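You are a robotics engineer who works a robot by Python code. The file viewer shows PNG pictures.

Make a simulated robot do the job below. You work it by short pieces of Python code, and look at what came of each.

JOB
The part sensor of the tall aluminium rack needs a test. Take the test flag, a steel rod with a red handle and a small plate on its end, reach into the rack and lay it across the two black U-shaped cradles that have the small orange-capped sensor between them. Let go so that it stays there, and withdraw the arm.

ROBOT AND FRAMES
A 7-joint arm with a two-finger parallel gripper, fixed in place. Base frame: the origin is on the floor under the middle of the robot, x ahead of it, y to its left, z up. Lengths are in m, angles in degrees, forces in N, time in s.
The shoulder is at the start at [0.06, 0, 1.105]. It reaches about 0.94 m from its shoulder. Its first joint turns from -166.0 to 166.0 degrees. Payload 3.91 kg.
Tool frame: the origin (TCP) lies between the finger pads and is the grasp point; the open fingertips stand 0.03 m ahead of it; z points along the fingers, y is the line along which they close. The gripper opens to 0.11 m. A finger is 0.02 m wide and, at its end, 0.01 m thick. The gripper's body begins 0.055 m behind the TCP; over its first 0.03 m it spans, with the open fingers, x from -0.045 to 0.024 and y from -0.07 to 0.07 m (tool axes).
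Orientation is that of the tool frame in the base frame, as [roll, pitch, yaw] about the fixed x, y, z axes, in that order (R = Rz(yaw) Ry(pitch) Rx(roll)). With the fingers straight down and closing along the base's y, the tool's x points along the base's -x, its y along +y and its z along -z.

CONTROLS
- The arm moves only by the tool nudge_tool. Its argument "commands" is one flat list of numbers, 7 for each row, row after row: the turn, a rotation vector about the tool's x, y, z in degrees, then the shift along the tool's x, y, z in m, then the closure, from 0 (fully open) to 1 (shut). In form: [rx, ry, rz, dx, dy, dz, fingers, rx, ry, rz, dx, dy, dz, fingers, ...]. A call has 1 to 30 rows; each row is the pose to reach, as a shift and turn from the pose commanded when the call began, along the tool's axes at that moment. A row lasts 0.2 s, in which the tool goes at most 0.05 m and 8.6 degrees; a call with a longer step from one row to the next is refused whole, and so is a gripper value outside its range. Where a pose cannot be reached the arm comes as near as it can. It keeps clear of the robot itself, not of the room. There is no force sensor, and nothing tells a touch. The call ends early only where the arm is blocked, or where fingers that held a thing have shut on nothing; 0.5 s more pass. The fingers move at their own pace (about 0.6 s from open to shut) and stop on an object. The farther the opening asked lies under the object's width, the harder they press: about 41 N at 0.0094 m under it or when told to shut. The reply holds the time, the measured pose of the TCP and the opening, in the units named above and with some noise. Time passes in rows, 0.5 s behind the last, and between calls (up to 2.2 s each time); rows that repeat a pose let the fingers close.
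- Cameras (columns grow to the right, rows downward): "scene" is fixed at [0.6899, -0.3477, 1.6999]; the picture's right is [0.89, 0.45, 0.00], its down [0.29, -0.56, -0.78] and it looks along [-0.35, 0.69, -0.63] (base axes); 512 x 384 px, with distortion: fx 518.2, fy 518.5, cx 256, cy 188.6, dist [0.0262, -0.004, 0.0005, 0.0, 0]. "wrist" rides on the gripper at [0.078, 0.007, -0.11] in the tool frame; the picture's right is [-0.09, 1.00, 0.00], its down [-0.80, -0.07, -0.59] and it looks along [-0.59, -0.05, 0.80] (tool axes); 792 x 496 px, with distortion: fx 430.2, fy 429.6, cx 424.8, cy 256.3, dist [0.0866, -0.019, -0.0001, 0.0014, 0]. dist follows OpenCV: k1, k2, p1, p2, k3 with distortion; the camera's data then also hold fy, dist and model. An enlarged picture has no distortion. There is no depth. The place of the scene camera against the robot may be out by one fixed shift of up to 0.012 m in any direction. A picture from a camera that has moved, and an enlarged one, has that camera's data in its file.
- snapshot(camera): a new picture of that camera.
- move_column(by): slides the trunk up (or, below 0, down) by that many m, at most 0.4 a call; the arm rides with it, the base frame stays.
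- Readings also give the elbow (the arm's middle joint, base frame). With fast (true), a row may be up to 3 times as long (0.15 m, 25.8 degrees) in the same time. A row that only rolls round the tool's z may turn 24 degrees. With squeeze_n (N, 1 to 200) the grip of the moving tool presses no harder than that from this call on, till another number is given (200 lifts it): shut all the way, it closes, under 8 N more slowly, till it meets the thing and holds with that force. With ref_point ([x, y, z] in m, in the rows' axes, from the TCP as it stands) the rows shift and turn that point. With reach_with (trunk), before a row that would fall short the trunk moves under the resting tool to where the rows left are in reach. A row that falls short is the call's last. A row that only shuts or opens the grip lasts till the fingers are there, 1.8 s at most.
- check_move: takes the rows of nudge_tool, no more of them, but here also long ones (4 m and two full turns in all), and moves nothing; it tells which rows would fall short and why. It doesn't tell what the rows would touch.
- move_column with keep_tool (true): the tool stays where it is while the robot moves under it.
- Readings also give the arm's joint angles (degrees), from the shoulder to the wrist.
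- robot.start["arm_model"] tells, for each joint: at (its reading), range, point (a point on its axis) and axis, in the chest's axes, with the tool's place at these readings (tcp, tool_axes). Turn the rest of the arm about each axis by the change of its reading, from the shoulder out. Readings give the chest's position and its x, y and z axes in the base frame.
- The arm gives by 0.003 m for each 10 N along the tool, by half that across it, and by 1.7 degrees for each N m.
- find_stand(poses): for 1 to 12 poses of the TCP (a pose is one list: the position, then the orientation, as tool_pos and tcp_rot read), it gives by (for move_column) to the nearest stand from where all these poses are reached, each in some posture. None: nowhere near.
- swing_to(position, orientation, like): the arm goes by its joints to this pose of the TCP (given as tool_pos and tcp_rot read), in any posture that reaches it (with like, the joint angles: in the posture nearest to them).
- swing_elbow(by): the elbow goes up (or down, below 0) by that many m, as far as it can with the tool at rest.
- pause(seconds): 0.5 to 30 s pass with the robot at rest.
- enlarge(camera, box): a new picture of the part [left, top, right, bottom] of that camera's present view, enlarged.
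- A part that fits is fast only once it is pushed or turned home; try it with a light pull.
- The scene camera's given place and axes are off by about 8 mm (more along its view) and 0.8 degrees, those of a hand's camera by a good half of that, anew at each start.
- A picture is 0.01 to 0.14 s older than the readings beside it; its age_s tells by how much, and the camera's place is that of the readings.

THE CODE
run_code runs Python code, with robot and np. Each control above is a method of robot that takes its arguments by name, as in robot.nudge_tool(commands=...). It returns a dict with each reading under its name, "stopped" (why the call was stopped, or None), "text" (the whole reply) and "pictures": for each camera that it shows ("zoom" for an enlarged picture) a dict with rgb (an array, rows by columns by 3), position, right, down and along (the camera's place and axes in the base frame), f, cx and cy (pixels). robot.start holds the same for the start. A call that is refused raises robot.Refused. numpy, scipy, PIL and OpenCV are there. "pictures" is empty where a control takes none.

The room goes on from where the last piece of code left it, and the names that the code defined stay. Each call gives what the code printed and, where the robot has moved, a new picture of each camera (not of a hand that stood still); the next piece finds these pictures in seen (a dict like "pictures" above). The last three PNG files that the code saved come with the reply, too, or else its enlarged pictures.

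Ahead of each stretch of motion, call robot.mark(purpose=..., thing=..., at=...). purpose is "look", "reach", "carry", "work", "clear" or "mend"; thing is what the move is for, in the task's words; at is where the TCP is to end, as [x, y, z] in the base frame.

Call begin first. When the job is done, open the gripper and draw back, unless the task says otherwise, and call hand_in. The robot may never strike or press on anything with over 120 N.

Request:
begin()

```text
The code runs in /workdir/runs/start0.
time: 0.0
tool_pos: [0.0575, 0.4466, 1.1139]
tcp_rot: [-180.0, 0.0, 179.9]
grip_width: 0.1099
joint angles: [-86.8, 13.6, 4.1, 107.0, -1.1, 59.4, 91.3]
elbow: [0.0674, 0.1263, 1.4649]
trunk travel left (down, up): [-0.55, 0.06]
chest position: [-0.0008, 0.0001, 1.1045]
chest axes: [[1.0, 0.0002, 0.0], [-0.0002, 1.0, -0.0002], [0.0, 0.0002, 1.0]]
at 0 s; pictures: scene, wrist
```

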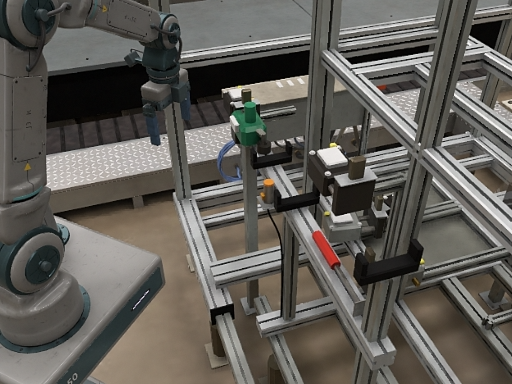

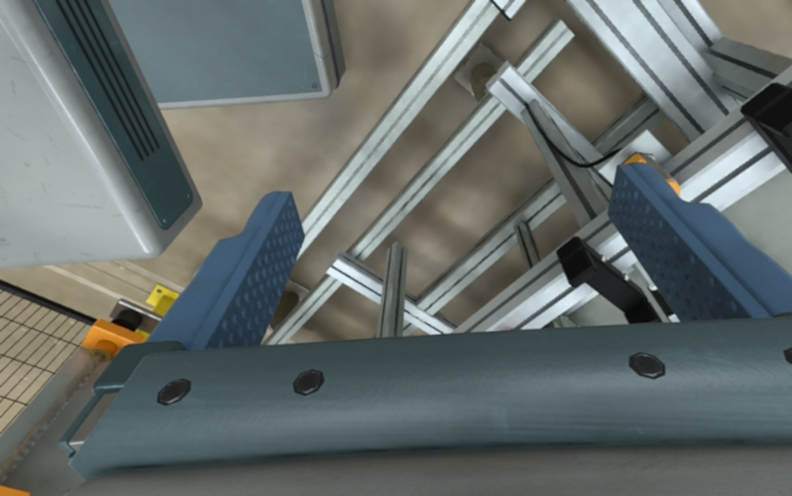

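```python
print(robot.start.keys())
print(robot.start['text'])
print(robot.start['arm_model'])
for k,v in robot.start['pictures'].items():
    print(k,{a:b for a,b in v.items() if a!='rgb'})
r=robot.enlarge(camera='scene',box=[220,110,440,320])
r=robot.enlarge(camera='scene',box=[230,125,340,225])
r=robot.enlarge(camera='scene',box=[295,205,435,345])
print({a:b for a,b in r['pictures']['zoom'].items() if a!='rgb'})
```

```text
dict_keys(['stopped', 'text', 'time', 'tool_pos', 'tcp_rot', 'grip_width', 'joint angles', 'elbow', 'trunk travel left (down, up)', 'chest position', 'chest axes', 'pictures', 'arm_model'])
time: 0.0
tool_pos: [0.0575, 0.4466, 1.1139]
tcp_rot: [-180.0, 0.0, 179.9]
grip_width: 0.1099
joint angles: [-86.8, 13.6, 4.1, 107.0, -1.1, 59.4, 91.3]
elbow: [0.0674, 0.1263, 1.4649]
trunk travel left (down, up): [-0.55, 0.06]
chest position: [-0.0008, 0.0001, 1.1045]
chest axes: [[1.0, 0.0002, 0.0], [-0.0002, 1.0, -0.0002], [0.0, 0.0002, 1.0]]
{'at': [-86.85, 13.64, 4.06, 107.03, -1.11, 59.36, 91.35], 'range': [[-164.0, 164.0], [-84.0, 118.0], [-147.0, 147.0], [2.0, 147.0], [-164.0, 164.0], [-115.0, 115.0], [-172.0, 172.0]], 'point': [[0.06, -0.0002, -0.1599], [0.06, -0.0002, 0.0001], [0.0615, 0.0266, 0.1109], [0.0643, 0.1259, 0.3605], [0.0623, 0.2415, 0.336], [0.0574, 0.4462, 0.2147], [0.0574, 0.4463, 0.1447]], 'axis': [[0.0, 0.0002, -1.0], [-0.9985, 0.055, 0.0], [0.013, 0.2352, 0.9719], [-0.9998, -0.0139, 0.0167], [-0.0205, 0.8603, -0.5093], [-0.9997, -0.0238, 0.0001], [-0.0001, 0.0003, -1.0]], 'slides': [False, False, False, False, False, False, False], 'tcp': [0.0574, 0.4463, 0.0097], 'tool_axes': [[-1.0, -0.0002, 0.0001], [-0.0002, 1.0, 0.0003], [-0.0001, 0.0003, -1.0]]}
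scene {'position': array([ 0.6899, -0.3477,  1.6999]), 'right': array([0.8914, 0.4532, 0.    ]), 'down': array([ 0.2851, -0.5608, -0.7773]), 'along': array([-0.3522,  0.6929, -0.6292]), 'f': 518.2, 'cx': 256.0, 'cy': 188.6, 'fy': 518.5, 'dist': array([ 0.0262, -0.004 ,  0.0005,  0.    ,  0.    ]), 'model': 'radial', 'age_s': 0.032}
wrist {'position': array([-0.021 ,  0.454 ,  1.2243]), 'right': array([ 8.670e-02,  9.963e-01, -8.000e-04]), 'down': array([ 0.8008, -0.0692,  0.5948]), 'along': array([ 0.5925, -0.0522, -0.8039]), 'f': 430.2, 'cx': 424.8, 'cy': 256.3, 'fy': 429.6, 'dist': array([ 0.0866, -0.019 , -0.0001,  0.0014,  0.    ]), 'model': 'radial', 'age_s': 0.051}
{'position': array([ 0.6899, -0.3477,  1.6999]), 'right': array([0.8914, 0.4532, 0.    ]), 'down': array([ 0.2851, -0.5608, -0.7773]), 'along': array([-0.3522,  0.6929, -0.6292]), 'f': 1426.3, 'cx': -43.1, 'cy': -45.1, 'age_s': 0.032}
at 0 s; pictures: 002_zoom.png, 003_zoom.png, 004_zoom.png
```

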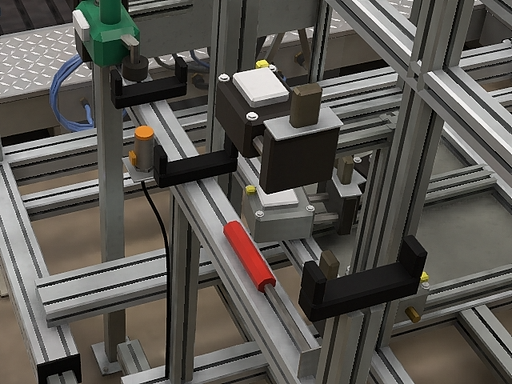

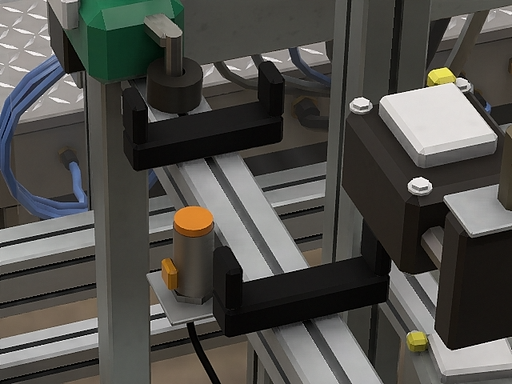

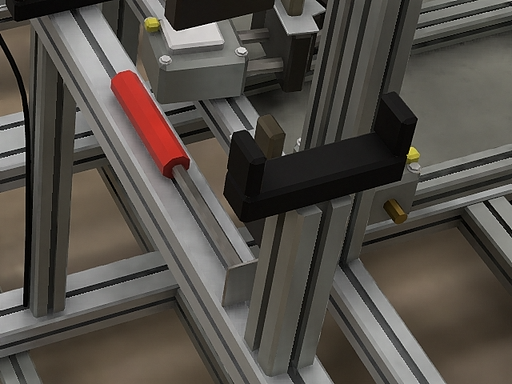

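```python
import cv2, os
from PIL import Image
print(os.listdir('.'))
Z={}
def enl(name,cam,box):
    r=robot.enlarge(camera=cam,box=box)
    p=r['pictures']['zoom']; Z[name]=p
    print(name,p['rgb'].shape,{a:b for a,b in p.items() if a in('f','cx','cy')})
    return p
enl('w1','wrist',[520,50,792,340])
enl('s1','scene',[305,222,385,322])
enl('s2','scene',[130,0,512,384])
```

```text
['now.json', '.link', '.new', '.mark', '.shown', 'printed.txt', 'pics']
w1 (498, 792, 3) {'f': 751.3, 'cx': 85.2, 'cy': 352.8}
s1 (384, 512, 3) {'f': 1995.7, 'cx': -86.1, 'cy': -128.2}
s2 (384, 512, 3) {'f': 520.6, 'cx': 249.2, 'cy': 188.6}
at 0 s; pictures: 005_zoom.png, 006_zoom.png, 007_zoom.png
```

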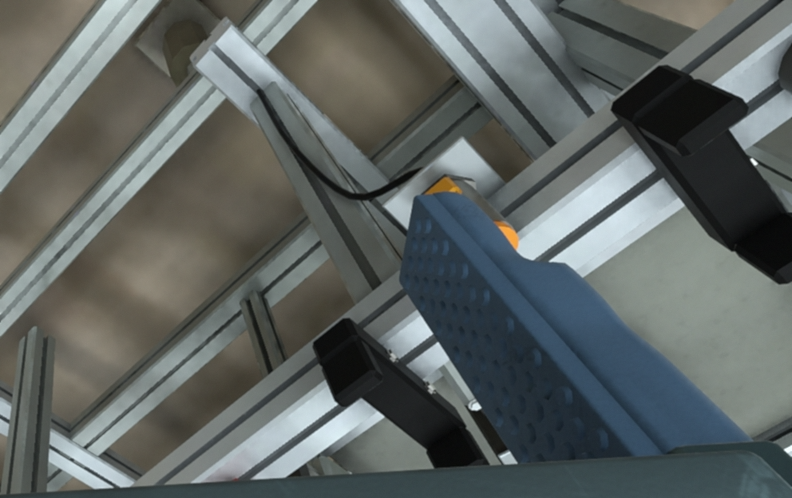

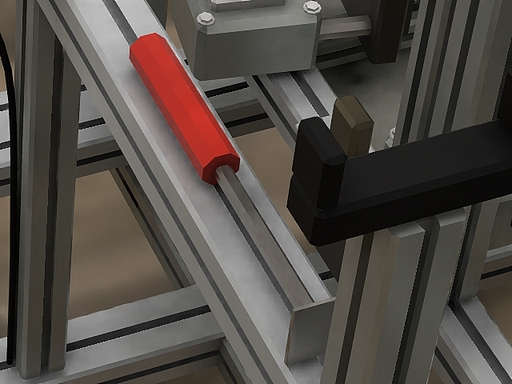

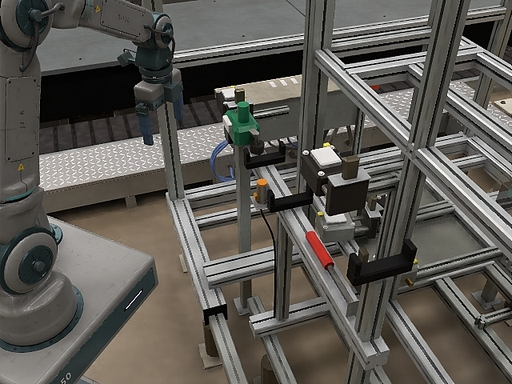

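```python
from scipy.spatial.transform import Rotation as Rot
def ray(p,uv):
    fx=p['f']; fy=p.get('fy',fx)
    if 'dist' in p:
        K=np.array([[fx,0,p['cx']],[0,fy,p['cy']],[0,0,1.]])
        x,y=cv2.undistortPoints(np.array([[uv]],float),K,np.array(p['dist'],float))[0,0]
    else:
        x=(uv[0]-p['cx'])/fx; y=(uv[1]-p['cy'])/fy
    d=x*np.array(p['right'])+y*np.array(p['down'])+np.array(p['along'])
    return np.array(p['position'],float), d/np.linalg.norm(d)
def proj(p,X):
    X=np.atleast_2d(X)-p['position']
    c=np.stack([X@p['right'],X@p['down'],X@p['along']],1)
    fx=p['f']; fy=p.get('fy',fx)
    K=np.array([[fx,0,p['cx']],[0,fy,p['cy']],[0,0,1.]])
    return cv2.projectPoints(c,np.zeros(3),np.zeros(3),K,np.array(p.get('dist',np.zeros(5)),float))[0][:,0]
def tri(*obs):
    A=np.zeros((3,3));b=np.zeros(3);rs=[ray(p,uv) for p,uv in obs]
    for o,d in rs:
        M=np.eye(3)-np.outer(d,d);A+=M;b+=M@o
    X=np.linalg.solve(A,b)
    return X.round(4),[round(float(np.linalg.norm(np.cross(X-o,d))),4) for o,d in rs]
def onz(p,uv,z):
    o,d=ray(p,uv); return (o+d*(z-o[2])/d[2]).round(4)
enl('sA','scene',[250,165,335,229])
enl('sB','scene',[230,120,315,184])
enl('wA','wrist',[540,225,700,325])
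```

```text
sA (384, 512, 3) {'f': 3109.4, 'cx': 36.9, 'cy': 141.7}
sB (384, 512, 3) {'f': 3109.4, 'cx': 156.9, 'cy': 411.3}
wA (498, 792, 3) {'f': 2158.9, 'cx': -559.0, 'cy': 155.9}
at 0 s; pictures: 008_zoom.png, 009_zoom.png, 010_zoom.png
```

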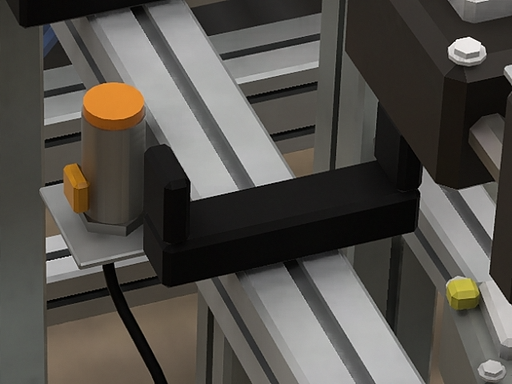

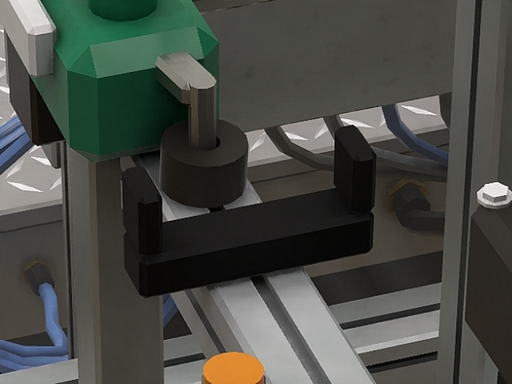

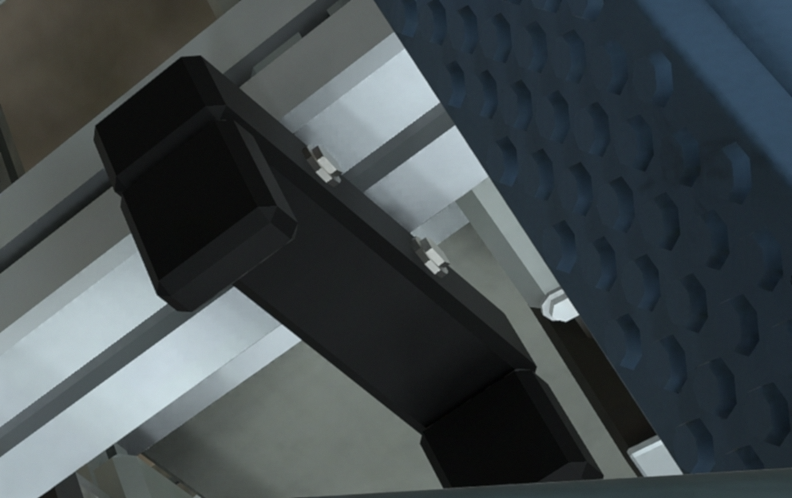

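```python
print('A near prong top',tri((Z['sA'],(166,165)),(Z['wA'],(234,264))))
print('B near prong top',tri((Z['sB'],(143,182)),(Z['w1'],(714,128))))
print('B far prong top',tri((Z['sB'],(356,141)),(Z['w1'],(812,258))))
print('A bottom corner',tri((Z['sA'],(165,287)),(Z['wA'],(96,125))))
print('plate corner',tri((Z['sA'],(40,188)),(Z['w1'],(463,138))))
print('plate corner2',tri((Z['sA'],(80,265)),(Z['w1'],(383,205))))
def sv(name,p,g=0.5):
    im=(255*(p['rgb']/255.)**g).astype(np.uint8)
    Image.fromarray(im).resize((im.shape[1]*2,im.shape[0]*2),Image.LANCZOS).save(name)
sv('a.png',Z['sA']);sv('b.png',Z['sB']);sv('c.png',Z['s1'],0.7)
```

```text
A near prong top (array([0.2796, 0.5906, 0.8665]), [0.0071, 0.0071])
B near prong top (array([0.133 , 0.7434, 0.8576]), [0.0082, 0.0082])
B far prong top (array([0.2097, 0.8194, 0.8615]), [0.0099, 0.0099])
A bottom corner (array([0.2858, 0.5779, 0.8077]), [0.0054, 0.0054])
plate corner (array([0.1747, 0.678 , 0.7471]), [0.0056, 0.0056])
plate corner2 (array([0.2176, 0.6334, 0.7492]), [0.0048, 0.0048])
at 0 s; pictures: a.png, b.png, c.png
```

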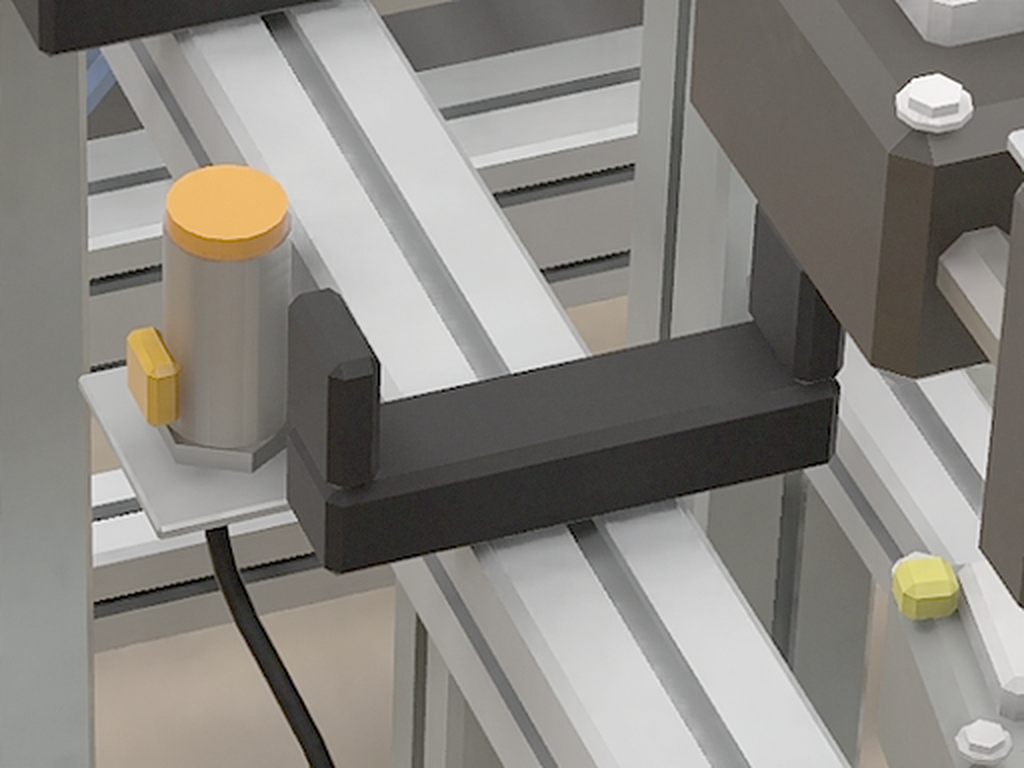

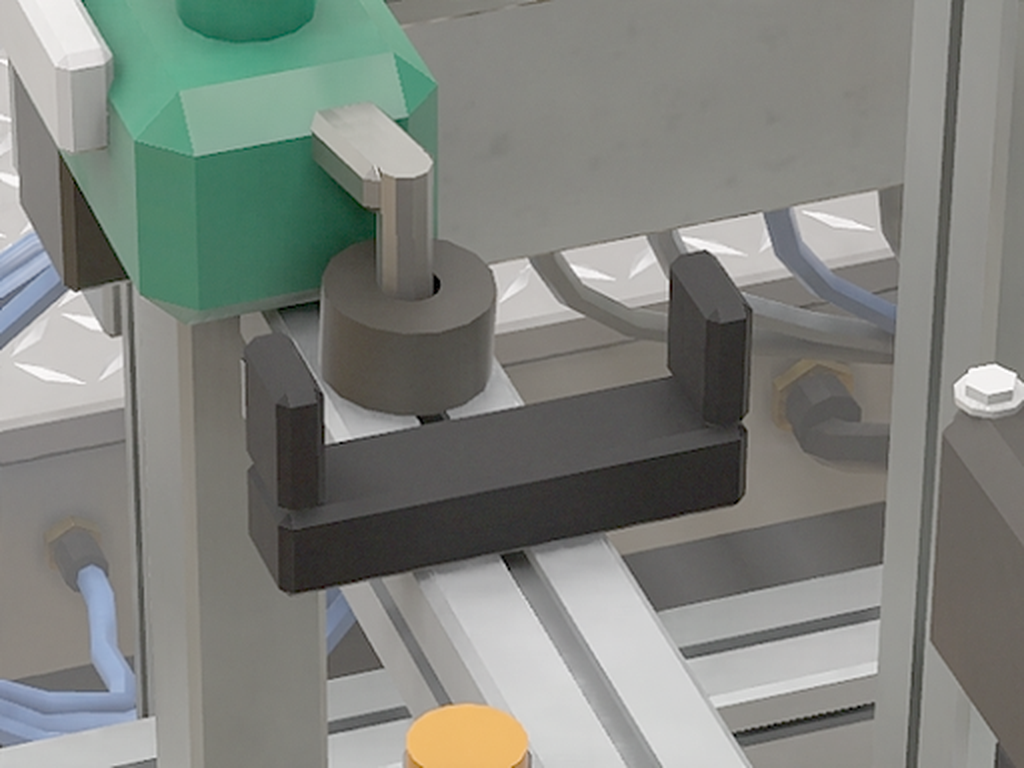

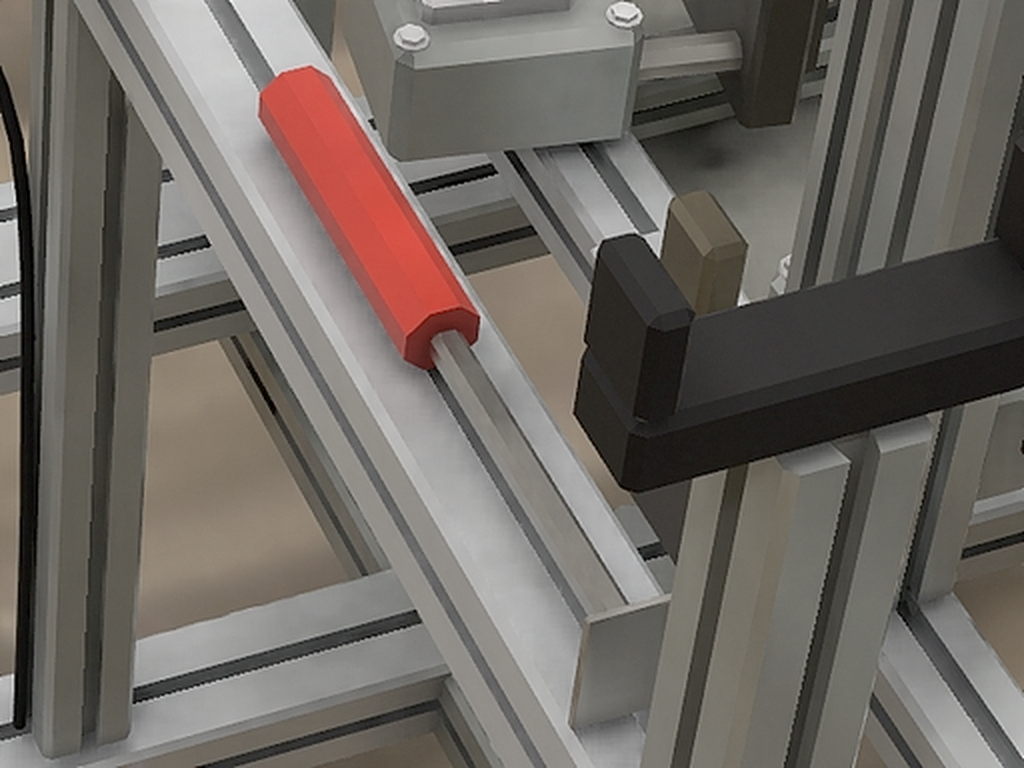

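```python
s1=Z['s1'];sA=Z['sA'];sB=Z['sB']
zt=0.805
print('groove',onz(sB,(510/2,555/2),zt),onz(sA,(272/2,18/2),zt),onz(sA,(488/2,375/2),zt),onz(sA,(580/2,525/2),zt),onz(s1,(217/2,2/2),zt),onz(s1,(578/2,620/2),zt))
print('rail edges',onz(sA,(480/2,545/2),zt),onz(sA,(682/2,503/2),zt))
print('handle end near rod',onz(s1,(442/2,340/2),zt+.015),'far end top',onz(s1,(295/2,70/2),zt+.03), 'near end top',onz(s1,(443/2,311/2),zt+.03))
print('handle width',onz(s1,(405/2,347/2),zt+.015),onz(s1,(479/2,329/2),zt+.015))
print('plate bottom',onz(s1,(572/2,728/2),zt),'top',[onz(s1,(586/2,620/2),zt+h) for h in(.03,.04,.05)])
print('post foot',onz(robot.start['pictures']['scene'],(371,339),zt))
enl('sF','scene',[130,65,210,150])
enl('sC','scene',[295,135,395,245])
enl('sD','scene',[335,235,435,375])
```

```text
groove [0.1847 0.7509 0.805 ] [0.1855 0.7503 0.805 ] [0.2867 0.6508 0.805 ] [0.3254 0.6132 0.805 ] [0.3648 0.5752 0.805 ] [0.5533 0.3851 0.805 ]
rail edges [0.3087 0.5972 0.805 ] [0.3424 0.63   0.805 ]
handle end near rod [0.4863 0.4537 0.82  ] far end top [0.4096 0.5263 0.835 ] near end top [0.4861 0.4509 0.835 ]
handle width [0.4776 0.4461 0.82  ] [0.4946 0.4628 0.82  ]
plate bottom [0.5638 0.349  0.805 ] top [array([0.5599, 0.3615, 0.835 ]), array([0.5614, 0.3533, 0.845 ]), array([0.5629, 0.3451, 0.855 ])]
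post foot [0.6137 0.3138 0.805 ]
sF (384, 512, 3) {'f': 2345.5, 'cx': 644.5, 'cy': 558.1}
sC (384, 512, 3) {'f': 1811.5, 'cx': -54.7, 'cy': 187.0}
sD (384, 512, 3) {'f': 1428.8, 'cx': -98.5, 'cy': -127.5}
at 0 s; pictures: 011_zoom.png, 012_zoom.png, 013_zoom.png
```

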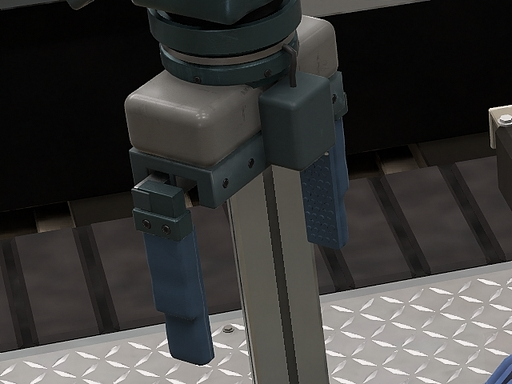

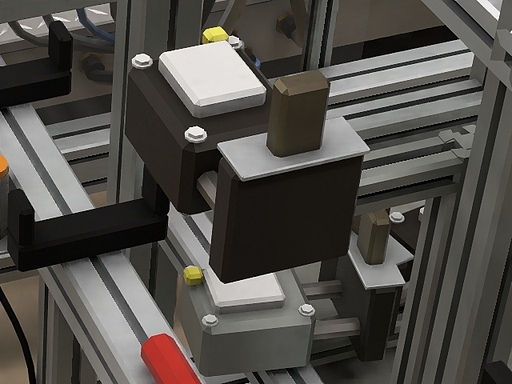

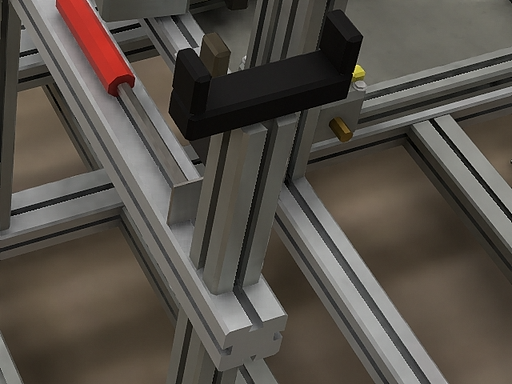

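```python
sC=Z['sC'];wA=Z['wA'];S0=robot.start['pictures']['scene'];W0=robot.start['pictures']['wrist']
for uv in [(141,62),(196,134),(235,42),(210,320)]:
    print(uv,tri((sC,uv),(wA,(562,305))))
for uv in [(160,58),(197,108)]:
    print(uv,tri((sC,uv),(wA,(635,450))))
# finger tips
tp=np.array(robot.start['tool_pos'])
for s in(-1,1):
    print(proj(Z['sF'],[tp+[0.01,s*0.055,-0.03],tp+[-0.01,s*0.055,-0.03],tp+[0.01,s*0.065,-0.03],tp+[-0.01,s*0.065,-0.03]]))
enl('wB','wrist',[620,255,720,330])
enl('wC','wrist',[680,50,792,190])
enl('sG','scene',[215,80,315,180])
```

```text
(141, 62) (array([0.3063, 0.685 , 0.8996]), [0.0335, 0.0335])
(196, 134) (array([0.3517, 0.7118, 0.839 ]), [0.024, 0.024])
(235, 42) (array([0.3499, 0.7216, 0.8835]), [0.0605, 0.0605])
(210, 320) (array([0.4059, 0.7202, 0.7229]), [0.0328, 0.0328])
(160, 58) (array([0.3255, 0.6908, 0.9139]), [0.024, 0.024])
(197, 108) (array([0.3567, 0.7078, 0.8756]), [0.0159, 0.0159])
[[183.8988885  320.77676156]
 [149.64700136 310.38485938]
 [171.47108747 331.12552233]
 [137.08536046 320.60414756]]
[[311.09492095 214.85928607]
 [278.26917252 205.74669599]
 [321.85844709 205.89638452]
 [289.1580916  196.88821939]]
wB (498, 792, 3) {'f': 2909.6, 'cx': -1213.7, 'cy': 8.8}
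wC (498, 792, 3) {'f': 1586.6, 'cx': -697.7, 'cy': 730.7}
sG (384, 512, 3) {'f': 1992.4, 'cx': 221.3, 'cy': 416.9}
at 0 s; pictures: 014_zoom.png, 015_zoom.png, 016_zoom.png
```

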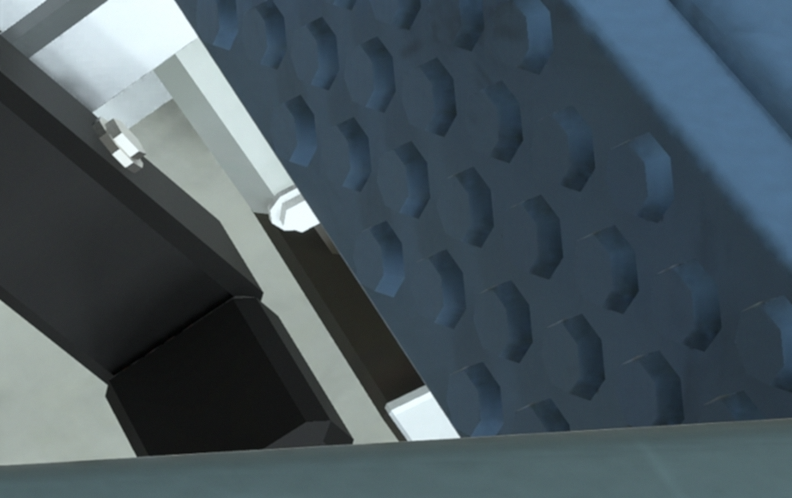

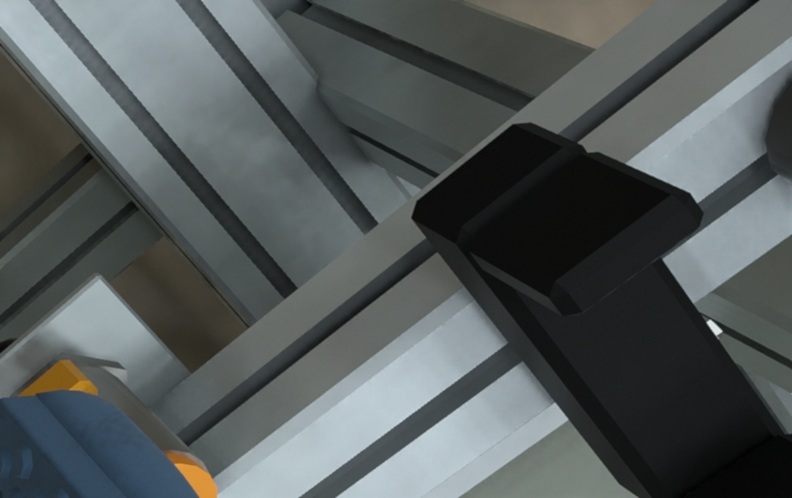

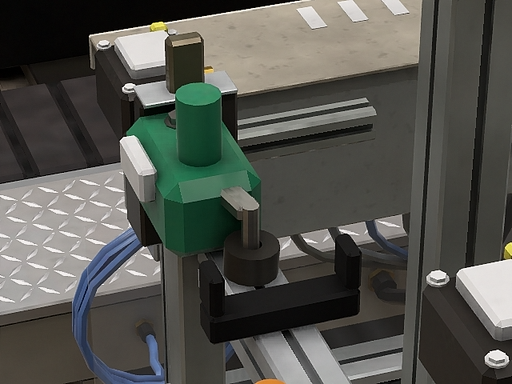

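```python
enl('wL','wrist',[235,175,335,275])
enl('wR','wrist',[585,145,685,245])
enl('sF2','scene',[138,95,202,150])
for n in('wL','wR','sF2'):
  for s in(-1,1):
    print(n,s,proj(Z[n],[tp+[0.01,s*0.055,-0.03],tp+[-0.01,s*0.055,-0.03],tp+[0.01,s*0.065,-0.03],tp+[-0.01,s*0.065,-0.03]]).round(0).tolist())
```

```text
wL (498, 792, 3) {'f': 2151.8, 'cx': 1087.5, 'cy': 404.7}
wR (498, 792, 3) {'f': 2175.0, 'cx': -640.5, 'cy': 553.7}
sF2 (384, 512, 3) {'f': 3623.0, 'cx': 856.5, 'cy': 653.6}
wL -1 [[393.0, 298.0], [317.0, 71.0], [269.0, 308.0], [183.0, 81.0]]
wL 1 [[1817.0, 194.0], [1850.0, -51.0], [1952.0, 184.0], [1995.0, -62.0]]
wR -1 [[-1342.0, 446.0], [-1419.0, 216.0], [-1468.0, 456.0], [-1555.0, 227.0]]
wR 1 [[97.0, 341.0], [130.0, 93.0], [233.0, 331.0], [277.0, 82.0]]
sF2 -1 [[145.0, 287.0], [92.0, 271.0], [126.0, 303.0], [73.0, 287.0]]
sF2 1 [[342.0, 123.0], [291.0, 109.0], [358.0, 110.0], [308.0, 96.0]]
at 0 s; pictures: 017_zoom.png, 018_zoom.png, 019_zoom.png
```

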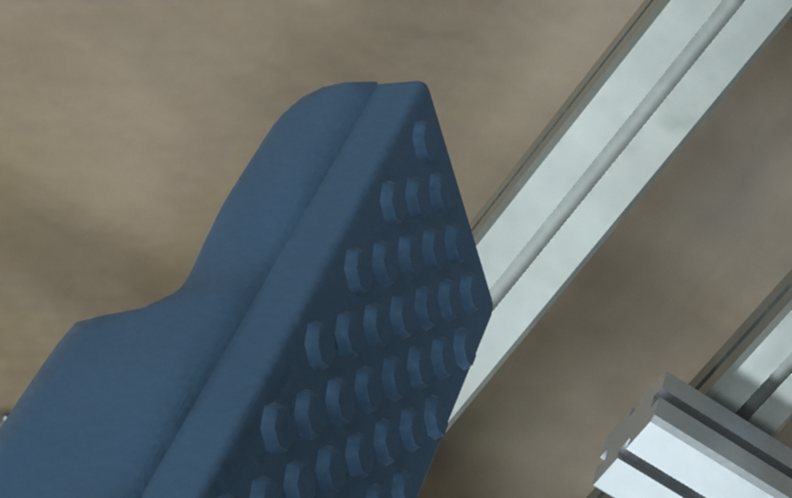

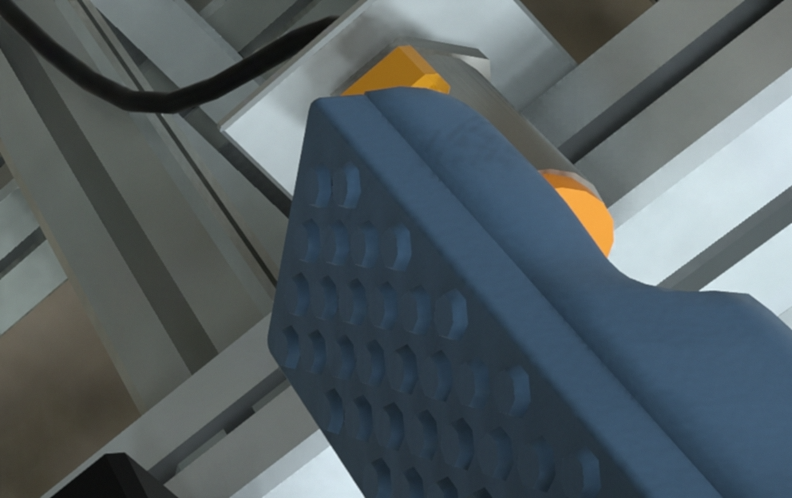

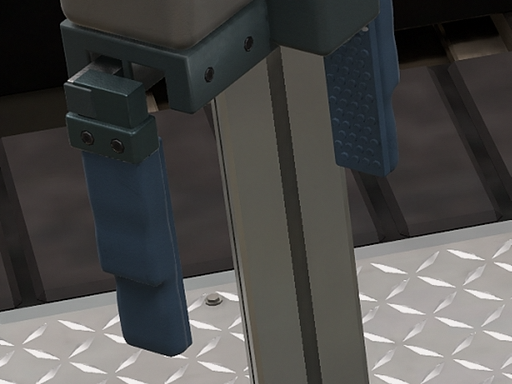

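```python
from scipy.optimize import least_squares
def Rm(p): return np.stack([p['right'],p['down'],p['along']],1)
def iswrist(p): return np.linalg.norm(p['position']-S0['position'])>0.01
CAL={'s':np.zeros(6),'w':np.zeros(6)}
def cor(p,cal=None):
    cal=cal or CAL
    d=cal['w' if iswrist(p) else 's']; R=Rm(p); q=dict(p)
    q['position']=p['position']+R@d[:3]; R2=R@Rot.from_rotvec(d[3:]).as_matrix()
    q['right'],q['down'],q['along']=R2.T
    return q
lsd=cv2.createLineSegmentDetector()
def segs(p,minlen=70):
    g=cv2.cvtColor(p['rgb'],cv2.COLOR_RGB2GRAY)
    L=lsd.detect(g)[0].reshape(-1,4); out=[]
    for l in L:
        ln=np.hypot(l[2]-l[0],l[3]-l[1])
        if ln<minlen: continue
        a=np.array([(l[0]-p['cx'])/p['f'],(l[1]-p['cy'])/p['f'],1]);b=np.array([(l[2]-p['cx'])/p['f'],(l[3]-p['cy'])/p['f'],1])
        n=np.cross(a,b);out.append((n/np.linalg.norm(n),ln,(a+b)/np.linalg.norm(a+b)))
    return out
SS=[]
for box in [[170,170,340,300],[170,255,340,383],[290,0,460,128],[340,60,511,190],[340,170,511,300],[340,255,511,383],[250,100,420,228]]:
    p=robot.enlarge(camera='scene',box=box)['pictures']['zoom'];SS+=segs(p)
WS=[]
for box in [[290,0,560,170],[520,0,791,170],[300,150,600,335]]:
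    p=robot.enlarge(camera='wrist',box=box)['pictures']['zoom'];WS+=segs(p); pw0=p
def fitvp(SG,R0,yaw=np.radians(135)):
    N=np.array([s[0] for s in SG]);Ln=np.array([s[1] for s in SG]);M=np.array([s[2] for s in SG])
    D=np.array([[np.cos(yaw),np.sin(yaw),0],[np.sin(yaw),-np.cos(yaw),0],[0,0,1]])
    x=np.zeros(3)
    for th in(0.04,0.02,0.01,0.006,0.005):
        def res(x):
            Dc=D@(R0@Rot.from_rotvec(x).as_matrix())
            return (N@Dc.T)/np.sqrt(1-(M@Dc.T)**2)
        E=np.abs(res(x));k=E.argmin(1);m=E.min(1)<th
        x=least_squares(lambda x:(res(x)[np.arange(len(N)),k]*Ln)[m],x,loss='soft_l1',f_scale=0.2).x
    print(m.sum(),len(m),np.bincount(k[m]),np.degrees(x),np.degrees(R0@x),np.median(E.min(1)[m]))
    return x
xs=fitvp(SS,Rm(S0)); xw=fitvp(WS,Rm(pw0))
Image.fromarray(np.zeros((8,8,3),np.uint8)).save('n.png')
```

```text
412 428 [152 162  98] [ 0.47624751 -0.31634414  0.63193482] [ 0.11176987  0.83110881 -0.15171909] 0.0003818925723625263
131 154 [78 26 27] [ 0.38562031 -0.08296624 -0.04040645] [-0.0569469   0.39204399 -0.01717407] 0.0005074261357888269
at 0 s; pictures: n.png
```

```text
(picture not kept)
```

```python
U=np.array([-1,1,0])/2**.5;V=np.array([1,1,0])/2**.5;ZZ=np.array([0,0,1.])
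B=np.stack([U,V,ZZ])
def uvz(X): return (B@np.array(X)).round(4)
def xyz(u,v,z): return u*U+v*V+z*ZZ
known=[(Z['wL'],(493,308),tp+[0.01,-.055,-.03]),(Z['wL'],(427,82),tp+[-0.01,-.055,-.03]),
(Z['wR'],(268,345),tp+[0.01,.055,-.03]),(Z['wR'],(313,99),tp+[-0.01,.055,-.03]),
(Z['sF2'],(192,344),tp+[0.01,-.055,-.03]),(Z['sF2'],(386,177),tp+[0.01,.055,-.03]),(Z['sF2'],(337,165),tp+[-0.01,.055,-.03])]
pts={'Ap':[(Z['sA'],(166,165)),(Z['wA'],(234,264))],
'Bp':[(Z['sB'],(141,183)),(Z['wC'],(635,262))],
'pl1':[(Z['sA'],(40,188)),(Z['wC'],(101,275))],
'pl2':[(Z['sA'],(80,264)),(Z['wR'],(221,129))]}
def fitcal():
    names=list(pts)
    X0=np.concatenate([tri(*pts[n])[0] for n in names])
    def res(x):
        cal={'s':x[:6],'w':x[6:12]};r=[]
        yaw=x[12]
        r+=list(x[:3]/0.012)+list(x[6:9]/0.006)+list(x[3:6]/0.014)+list(x[9:12]/0.008)
        r+=list((x[3:6]-xs-yaw*Rm(S0)[2])/0.0005)+list((x[9:12]-xw-yaw*Rm(pw0)[2])/0.0015)
        for p,uv,X in known:
            o,d=ray(cor(p,cal),uv);r+=list(np.cross(X-o,d)/0.0008)
        for i,n in enumerate(names):
            for p,uv in pts[n]:
                o,d=ray(cor(p,cal),uv);r+=list(np.cross(x[13+3*i:16+3*i]-o,d)/0.001)
        return np.array(r)
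    s=least_squares(res,np.r_[np.zeros(13),X0],x_scale=0.01)
    CAL['s']=s.x[:6];CAL['w']=s.x[6:12]
    print('cost',s.cost,'s',s.x[:3].round(4),np.degrees(s.x[3:6]).round(2),'w',s.x[6:9].round(4),np.degrees(s.x[9:12]).round(2),'yaw',np.degrees(s.x[12]))
    for n in names: print(n,T(*pts[n]))
def T(*obs):
    X,e=tri(*[(cor(p),uv) for p,uv in obs]);return uvz(X),e
def OZ(p,uv,z): return uvz(onz(cor(p),uv,z))
def OV(p,uv,v):
    o,d=ray(cor(p),uv);return uvz(o+d*(v-o@V)/(d@V))
fitcal()
print('A bottom corner',T((Z['sA'],(165,285)),(Z['wA'],(96,125))))
```

```text
cost 5.1723241073128925 s [-0.0064 -0.0061 -0.0023] [ 0.48 -0.44  0.53] w [-0.0098 -0.0004  0.0068] [ 0.38 -0.01 -0.17] yaw 0.16168852686206572
Ap (array([0.2216, 0.5934, 0.8856]), [0.0005, 0.0005])
Bp (array([0.4181, 0.5926, 0.8866]), [0.0006, 0.0006])
pl1 (array([0.3491, 0.5776, 0.7777]), [0.0002, 0.0002])
pl2 (array([0.2905, 0.5776, 0.7782]), [0.0003, 0.0003])
A bottom corner (array([0.209 , 0.5885, 0.8298]), [0.0004, 0.0004])
at 0 s; pictures: none, as the robot has not moved
```

```python
zt=0.829
print('groove',OZ(sB,(510/2,555/2),zt),OZ(sA,(488/2,375/2),zt),OZ(sA,(580/2,525/2),zt),OZ(s1,(217/2,2/2),zt),OZ(s1,(578/2,620/2),zt))
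print('rail edges',OZ(sA,(480/2,545/2),zt),OZ(sA,(682/2,503/2),zt))
print('handle end near rod',OZ(s1,(442/2,340/2),zt+.013),'far end top',OZ(s1,(295/2,70/2),zt+.026), 'near end top',OZ(s1,(443/2,311/2),zt+.026))
print('handle width',OZ(s1,(405/2,347/2),zt+.013),OZ(s1,(479/2,329/2),zt+.013))
print('plate bottom',OZ(s1,(572/2,728/2),zt),'top',[OZ(s1,(586/2,620/2),zt+h) for h in(.03,.04,.05)])
print('post foot',OZ(Z['sD'],(220,293),zt))
print('cradle C prong top',OV(Z['sD'],(190,57),0.593),OV(Z['sD'],(343,22),0.695))
for v in(.58,.62,.66,.69):
    print('block',v,OV(sC,(141,62),v),OV(sC,(196,134),v),OV(sC,(185,213),v),OV(sC,(225,282),v))
for v in (.62,.645,.67): print('green',OV(Z['sG'],(198,95),v),OV(Z['sG'],(248,208),v))
state=robot.start
def cur(st): return np.array(st['tool_pos']),Rot.from_euler('xyz',st['tcp_rot'],degrees=True)
Rg=Rot.from_matrix(np.stack([U,V,-ZZ],1)); print(Rg.as_euler('xyz',degrees=True),np.linalg.det(np.stack([U,V,-ZZ],1)))
e=list(Rg.as_euler('xyz',degrees=True))
print(robot.find_stand(poses=[list(xyz(0.02,0.645,0.86))+e,list(xyz(0.38,0.645,0.88))+e,list(xyz(0.38,0.645,0.98))+e,list(xyz(0.12,0.47,1.1))+e])['text'])
```

```text
groove [0.404  0.6442 0.829 ] [0.2606 0.6448 0.829 ] [0.2065 0.6452 0.829 ] [0.1519 0.646  0.829 ] [-0.1146  0.6434  0.829 ]
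rail edges [0.2074 0.6225 0.829 ] [0.2063 0.6689 0.829 ]
handle end near rod [-0.0181  0.646   0.842 ] far end top [0.089  0.6447 0.855 ] near end top [-0.0185  0.645   0.855 ]
handle width [-0.0171  0.6347  0.842 ] [-0.0176  0.6581  0.842 ]
plate bottom [-0.1471  0.6256  0.829 ] top [array([-0.1364,  0.6315,  0.859 ]), array([-0.1433,  0.6269,  0.869 ]), array([-0.1504,  0.6222,  0.879 ])]
post foot [-0.2132  0.6341  0.829 ]
cradle C prong top [-0.1897  0.593   1.0608] [-0.1981  0.695   1.0668]
block 0.58 [0.0058 0.58   1.1497] [-0.0656  0.58    1.1518] [-0.0614  0.58    1.0966] [-0.1124  0.58    1.0907]
block 0.62 [0.0914 0.62   1.0849] [0.0117 0.62   1.0873] [0.0164 0.62   1.0256] [-0.0405  0.62    1.019 ]
block 0.66 [0.1771 0.66   1.0201] [0.0891 0.66   1.0227] [0.0943 0.66   0.9547] [0.0313 0.66   0.9473]
block 0.69 [0.2414 0.69   0.9715] [0.1471 0.69   0.9743] [0.1526 0.69   0.9014] [0.0853 0.69   0.8936]
green [0.5327 0.62   0.965 ] [0.4158 0.62   0.9355]
green [0.615  0.645  0.9167] [0.4905 0.645  0.8853]
green [0.6973 0.67   0.8683] [0.5651 0.67   0.835 ]
[180.   0. 135.] 0.9999999999999999
by: None
at 0 s; pictures: scene, wrist
```

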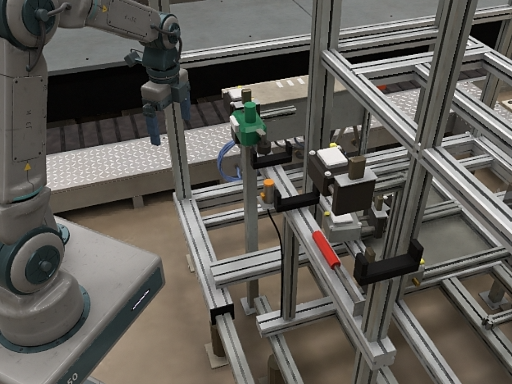

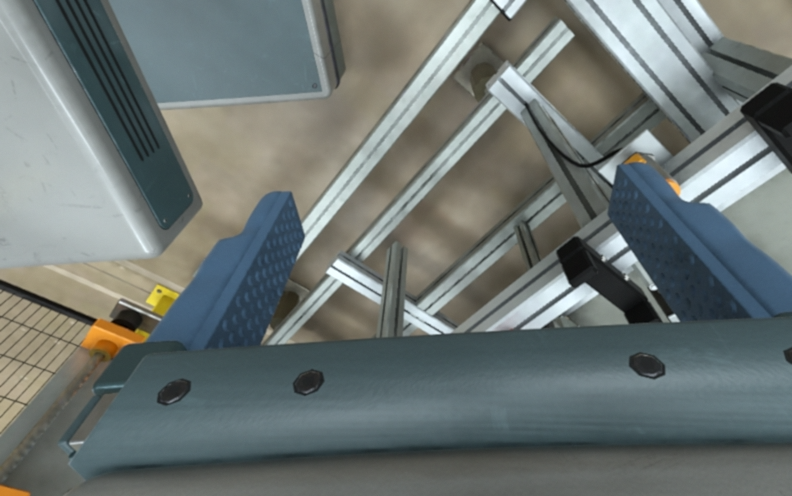

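```python
def ori(pu=0,pv=0):
    # fingers lean toward +u by pu, then toward +v by pv
    R=Rot.from_rotvec(np.radians(pu)*V)*Rg
    if R.apply([0,0,1])@U*pu<0: R=Rot.from_rotvec(-np.radians(pu)*V)*Rg
    R2=Rot.from_rotvec(np.radians(pv)*U)*R
    if R2.apply([0,0,1])@V*pv<0: R2=Rot.from_rotvec(-np.radians(pv)*U)*R
    return R2
def pose(P,R): return [float(a) for a in list(P)+list(R.as_euler('xyz',degrees=True))]
for pu,pv in[(0,0),(10,0),(20,0),(30,0),(0,15),(15,15)]:
    R=ori(pu,pv)
    print(pu,pv,[robot.find_stand(poses=[pose(xyz(*q),R)])['by'] for q in[(0.02,0.645,0.86),(0.38,0.645,0.88),(0.38,0.645,0.98),(0.12,0.47,1.1)]])
P0,R0=cur(robot.start)
cam_t=R0.inv().apply(W0['position']-P0);cam_R=R0.inv().as_matrix()@Rm(W0)
def wcam(P,R):
    q=dict(W0);q['position']=P+R.apply(cam_t);q['right'],q['down'],q['along']=(R.as_matrix()@cam_R).T;return cor(q)
for P,R in[(xyz(.12,.47,1.11),ori()),(xyz(.06,.46,1.11),ori(10)),(xyz(.05,.46,1.09),ori(20))]:
    c=wcam(P,R);print(uvz(c['position']))
    print(proj(c,[xyz(-.0656,.58,1.15),xyz(.0117,.62,1.087),xyz(.089,.66,1.02),xyz(.147,.69,.974),xyz(.09,.645,.85),xyz(-.147,.645,.85),xyz(.22,.645,.85),xyz(.42,.645,.85)]).round(0).tolist())
```

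```text
0 0 [0.0, None, None, 0.0]
10 0 [0.0, None, None, 0.0]
20 0 [0.0, None, None, 0.0]
30 0 [0.0, 0.0, 0.0, 0.0]
0 15 [0.0, 0.0, 0.0, 0.0]
15 15 [0.0, 0.0, 0.0, 0.0]
[0.1956 0.4672 1.2147]
[[736.0, 637.0], [801.0, 397.0], [866.0, 166.0], [928.0, -3.0], [665.0, 75.0], [611.0, 300.0], [727.0, -165.0], [635.0, -267.0]]
[0.1163 0.4572 1.2262]
[[885.0, 658.0], [919.0, 318.0], [947.0, 57.0], [976.0, -105.0], [684.0, 52.0], [638.0, 313.0], [731.0, -190.0], [737.0, -565.0]]
[0.0853 0.4572 1.2142]
[[1076.0, 822.0], [1030.0, 342.0], [984.0, 66.0], [976.0, -74.0], [686.0, 101.0], [662.0, 375.0], [711.0, -113.0], [748.0, -550.0]]
at 0 s; pictures: scene, wrist
```

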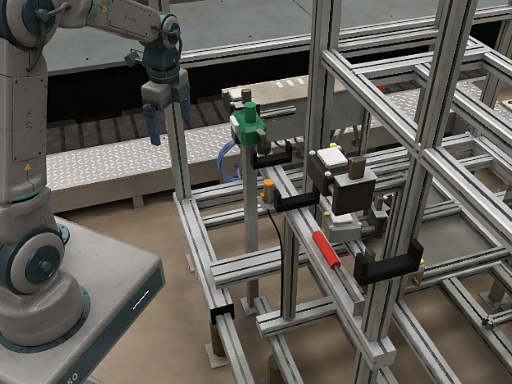

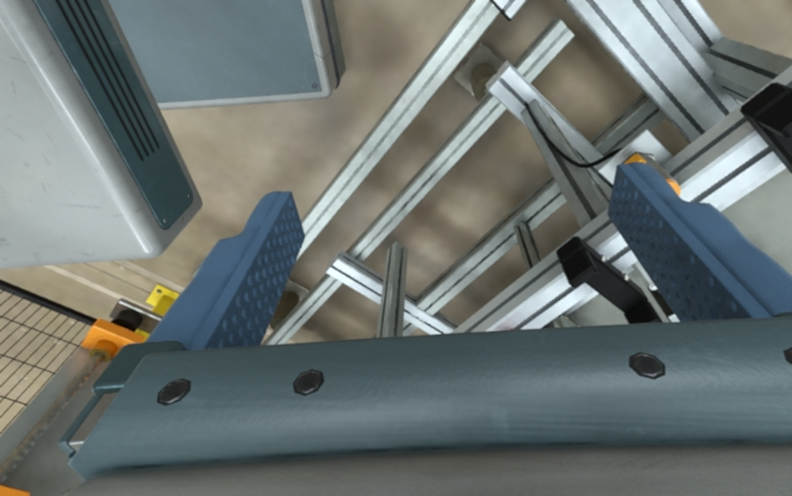

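```python
from scipy.spatial.transform import Slerp
from scipy.interpolate import PchipInterpolator
CMD=[P0.copy(),R0,0.0]
def rows(way,step=0.035,ang=6.0,ease=True,start=None):
    # way: list of (P,R,grip); smooth path from the commanded pose
    Pc,Rc,gc=start or CMD
    Ps=np.array([Pc]+[w[0] for w in way]);Rs=Rot.concatenate([Rc]+[w[1] for w in way]);gs=np.array([gc]+[w[2] for w in way])
    d=[max(np.linalg.norm(Ps[i+1]-Ps[i])/step,np.degrees((Rs[i].inv()*Rs[i+1]).magnitude())/ang,1e-3) for i in range(len(way))]
    s=np.r_[0,np.cumsum(d)];n=int(np.ceil(s[-1]))+(1 if ease else 0)
    t=np.arange(1,n+1)/n
    if ease and n>2:
        w=np.ones(n);w[0]=w[-1]=0.5;t=np.cumsum(w)/w.sum()
    t=np.clip(t*s[-1],0,s[-1])
    Pi=PchipInterpolator(s,Ps@B.T)(t)@B;Ri=Slerp(s,Rs)(t);gi=np.interp(t,s,gs)
    out=[]
    for i in range(n):
        out+=list(np.degrees((Rc.inv()*Ri[i]).as_rotvec()))+list(Rc.inv().apply(Pi[i]-Pc))+[gi[i]]
    return [float(round(a,5)) for a in out]
def go(way,**kw):
    global state
    ex={k:kw.pop(k) for k in list(kw) if k in('squeeze_n',)}
    state=robot.nudge_tool(commands=rows(way,**kw),**ex)
    CMD[:]=[np.array(way[-1][0]),way[-1][1],way[-1][2]]
    P,R=cur(state)
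    print(state['text']);print('uvz',uvz(P),'err',(P-CMD[0]).round(4),np.degrees((R.inv()*CMD[1]).magnitude()).round(2),'stopped',state['stopped'])
    return state
w=[(xyz(.12,.49,1.10),ori(5,17),0.5)]
c=wcam(*w[0][:2]);print(proj(c,[xyz(-.0656,.58,1.15),xyz(.0117,.62,1.087),xyz(.089,.66,1.02),xyz(.147,.69,.974),xyz(.09,.645,.85),xyz(-.147,.645,.85),xyz(.22,.645,.85)]).round(0).tolist())
ck=robot.check_move(commands=rows(w));print(ck['text'])
```

```text
[[712.0, 627.0], [705.0, 372.0], [700.0, 168.0], [707.0, 37.0], [527.0, 112.0], [518.0, 320.0], [537.0, -82.0]]
every row is in reach
at 0 s; pictures: scene, wrist
```

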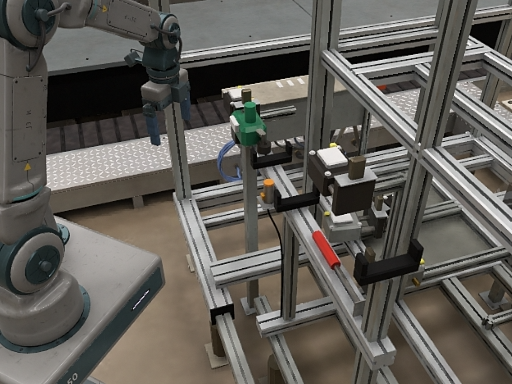

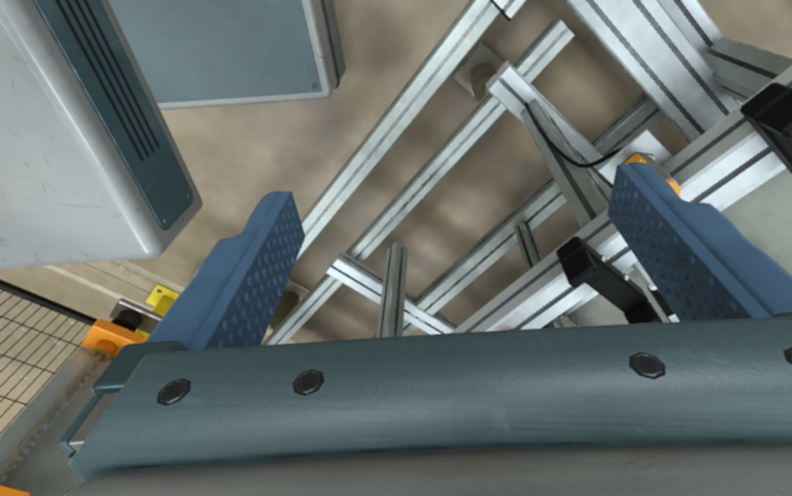

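```python
w=[(xyz(.12,.49,1.10),ori(5,17),0.25)]
robot.mark(purpose='reach',thing='test flag',at=[float(a) for a in xyz(0.03,0.645,0.86)])
st=go(w)
```

```text
time: 2.5
tool_pos: [0.2623, 0.4315, 1.1006]
tcp_rot: [162.8, -4.9, 136.4]
grip_width: 0.084
joint angles: [-73.1, 10.9, -8.6, 115.2, 1.2, 36.2, 108.3]
elbow: [0.0978, 0.1043, 1.4713]
joints allow a turn about the tool's z of: [70.0, -340.0]
trunk travel left (down, up): [-0.55, 0.06]
chest position: [-0.0008, 0.0, 1.1045]
chest axes: [[1.0, 0.0, 0.0], [0.0, 1.0, -0.0001], [0.0, 0.0001, 1.0]]
uvz [0.1196 0.4906 1.1006] err [0.0007 0.0002 0.0006] 0.2 stopped None
at 2 s; pictures: scene, wrist
```

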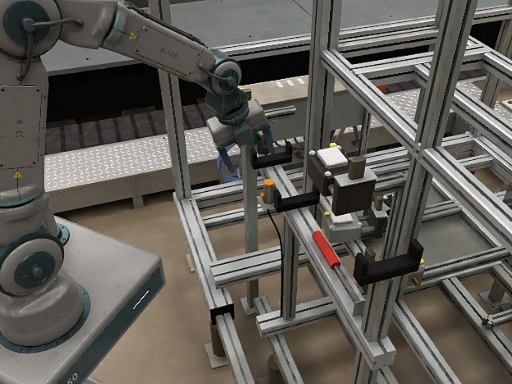

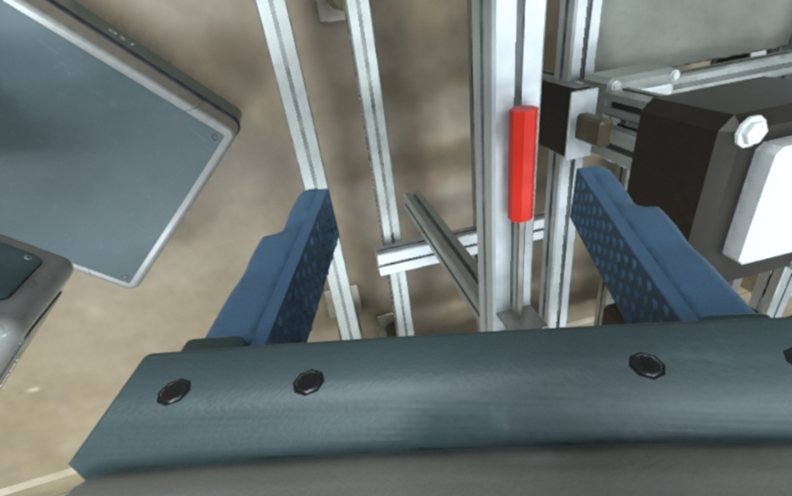

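```python
W1=seen['wrist'];S1=seen['scene'];st1=st
for uv in [(141,62),(196,134),(235,42)]:
    print(uv,T((sC,uv),(W1,(752,130))))
print('label',T((sC,(160,58)),(W1,(775,145))),T((sC,(197,108)),(W1,(740,262))))
enl('w2a','wrist',[470,90,580,235])
enl('w2b','wrist',[470,205,580,340])
enl('w2c','wrist',[560,50,792,330])
```

```text
(141, 62) (array([0.1221, 0.6343, 1.0617]), [0.0, 0.0])
(196, 134) (array([0.104 , 0.6728, 1.0192]), [0.0096, 0.0096])
(235, 42) (array([0.1143, 0.6826, 1.0498]), [0.0212, 0.0212])
label (array([0.1154, 0.6436, 1.0665]), [0.0005, 0.0005]) (array([0.0585, 0.6435, 1.0682]), [0.0004, 0.0004])
w2a (498, 792, 3) {'f': 1496.3, 'cx': 51.9, 'cy': 571.3}
w2b (498, 792, 3) {'f': 1591.3, 'cx': 29.1, 'cy': 189.4}
w2c (498, 792, 3) {'f': 781.2, 'cx': 57.1, 'cy': 365.5}
at 2 s; pictures: 061_zoom.png, 062_zoom.png, 063_zoom.png
```

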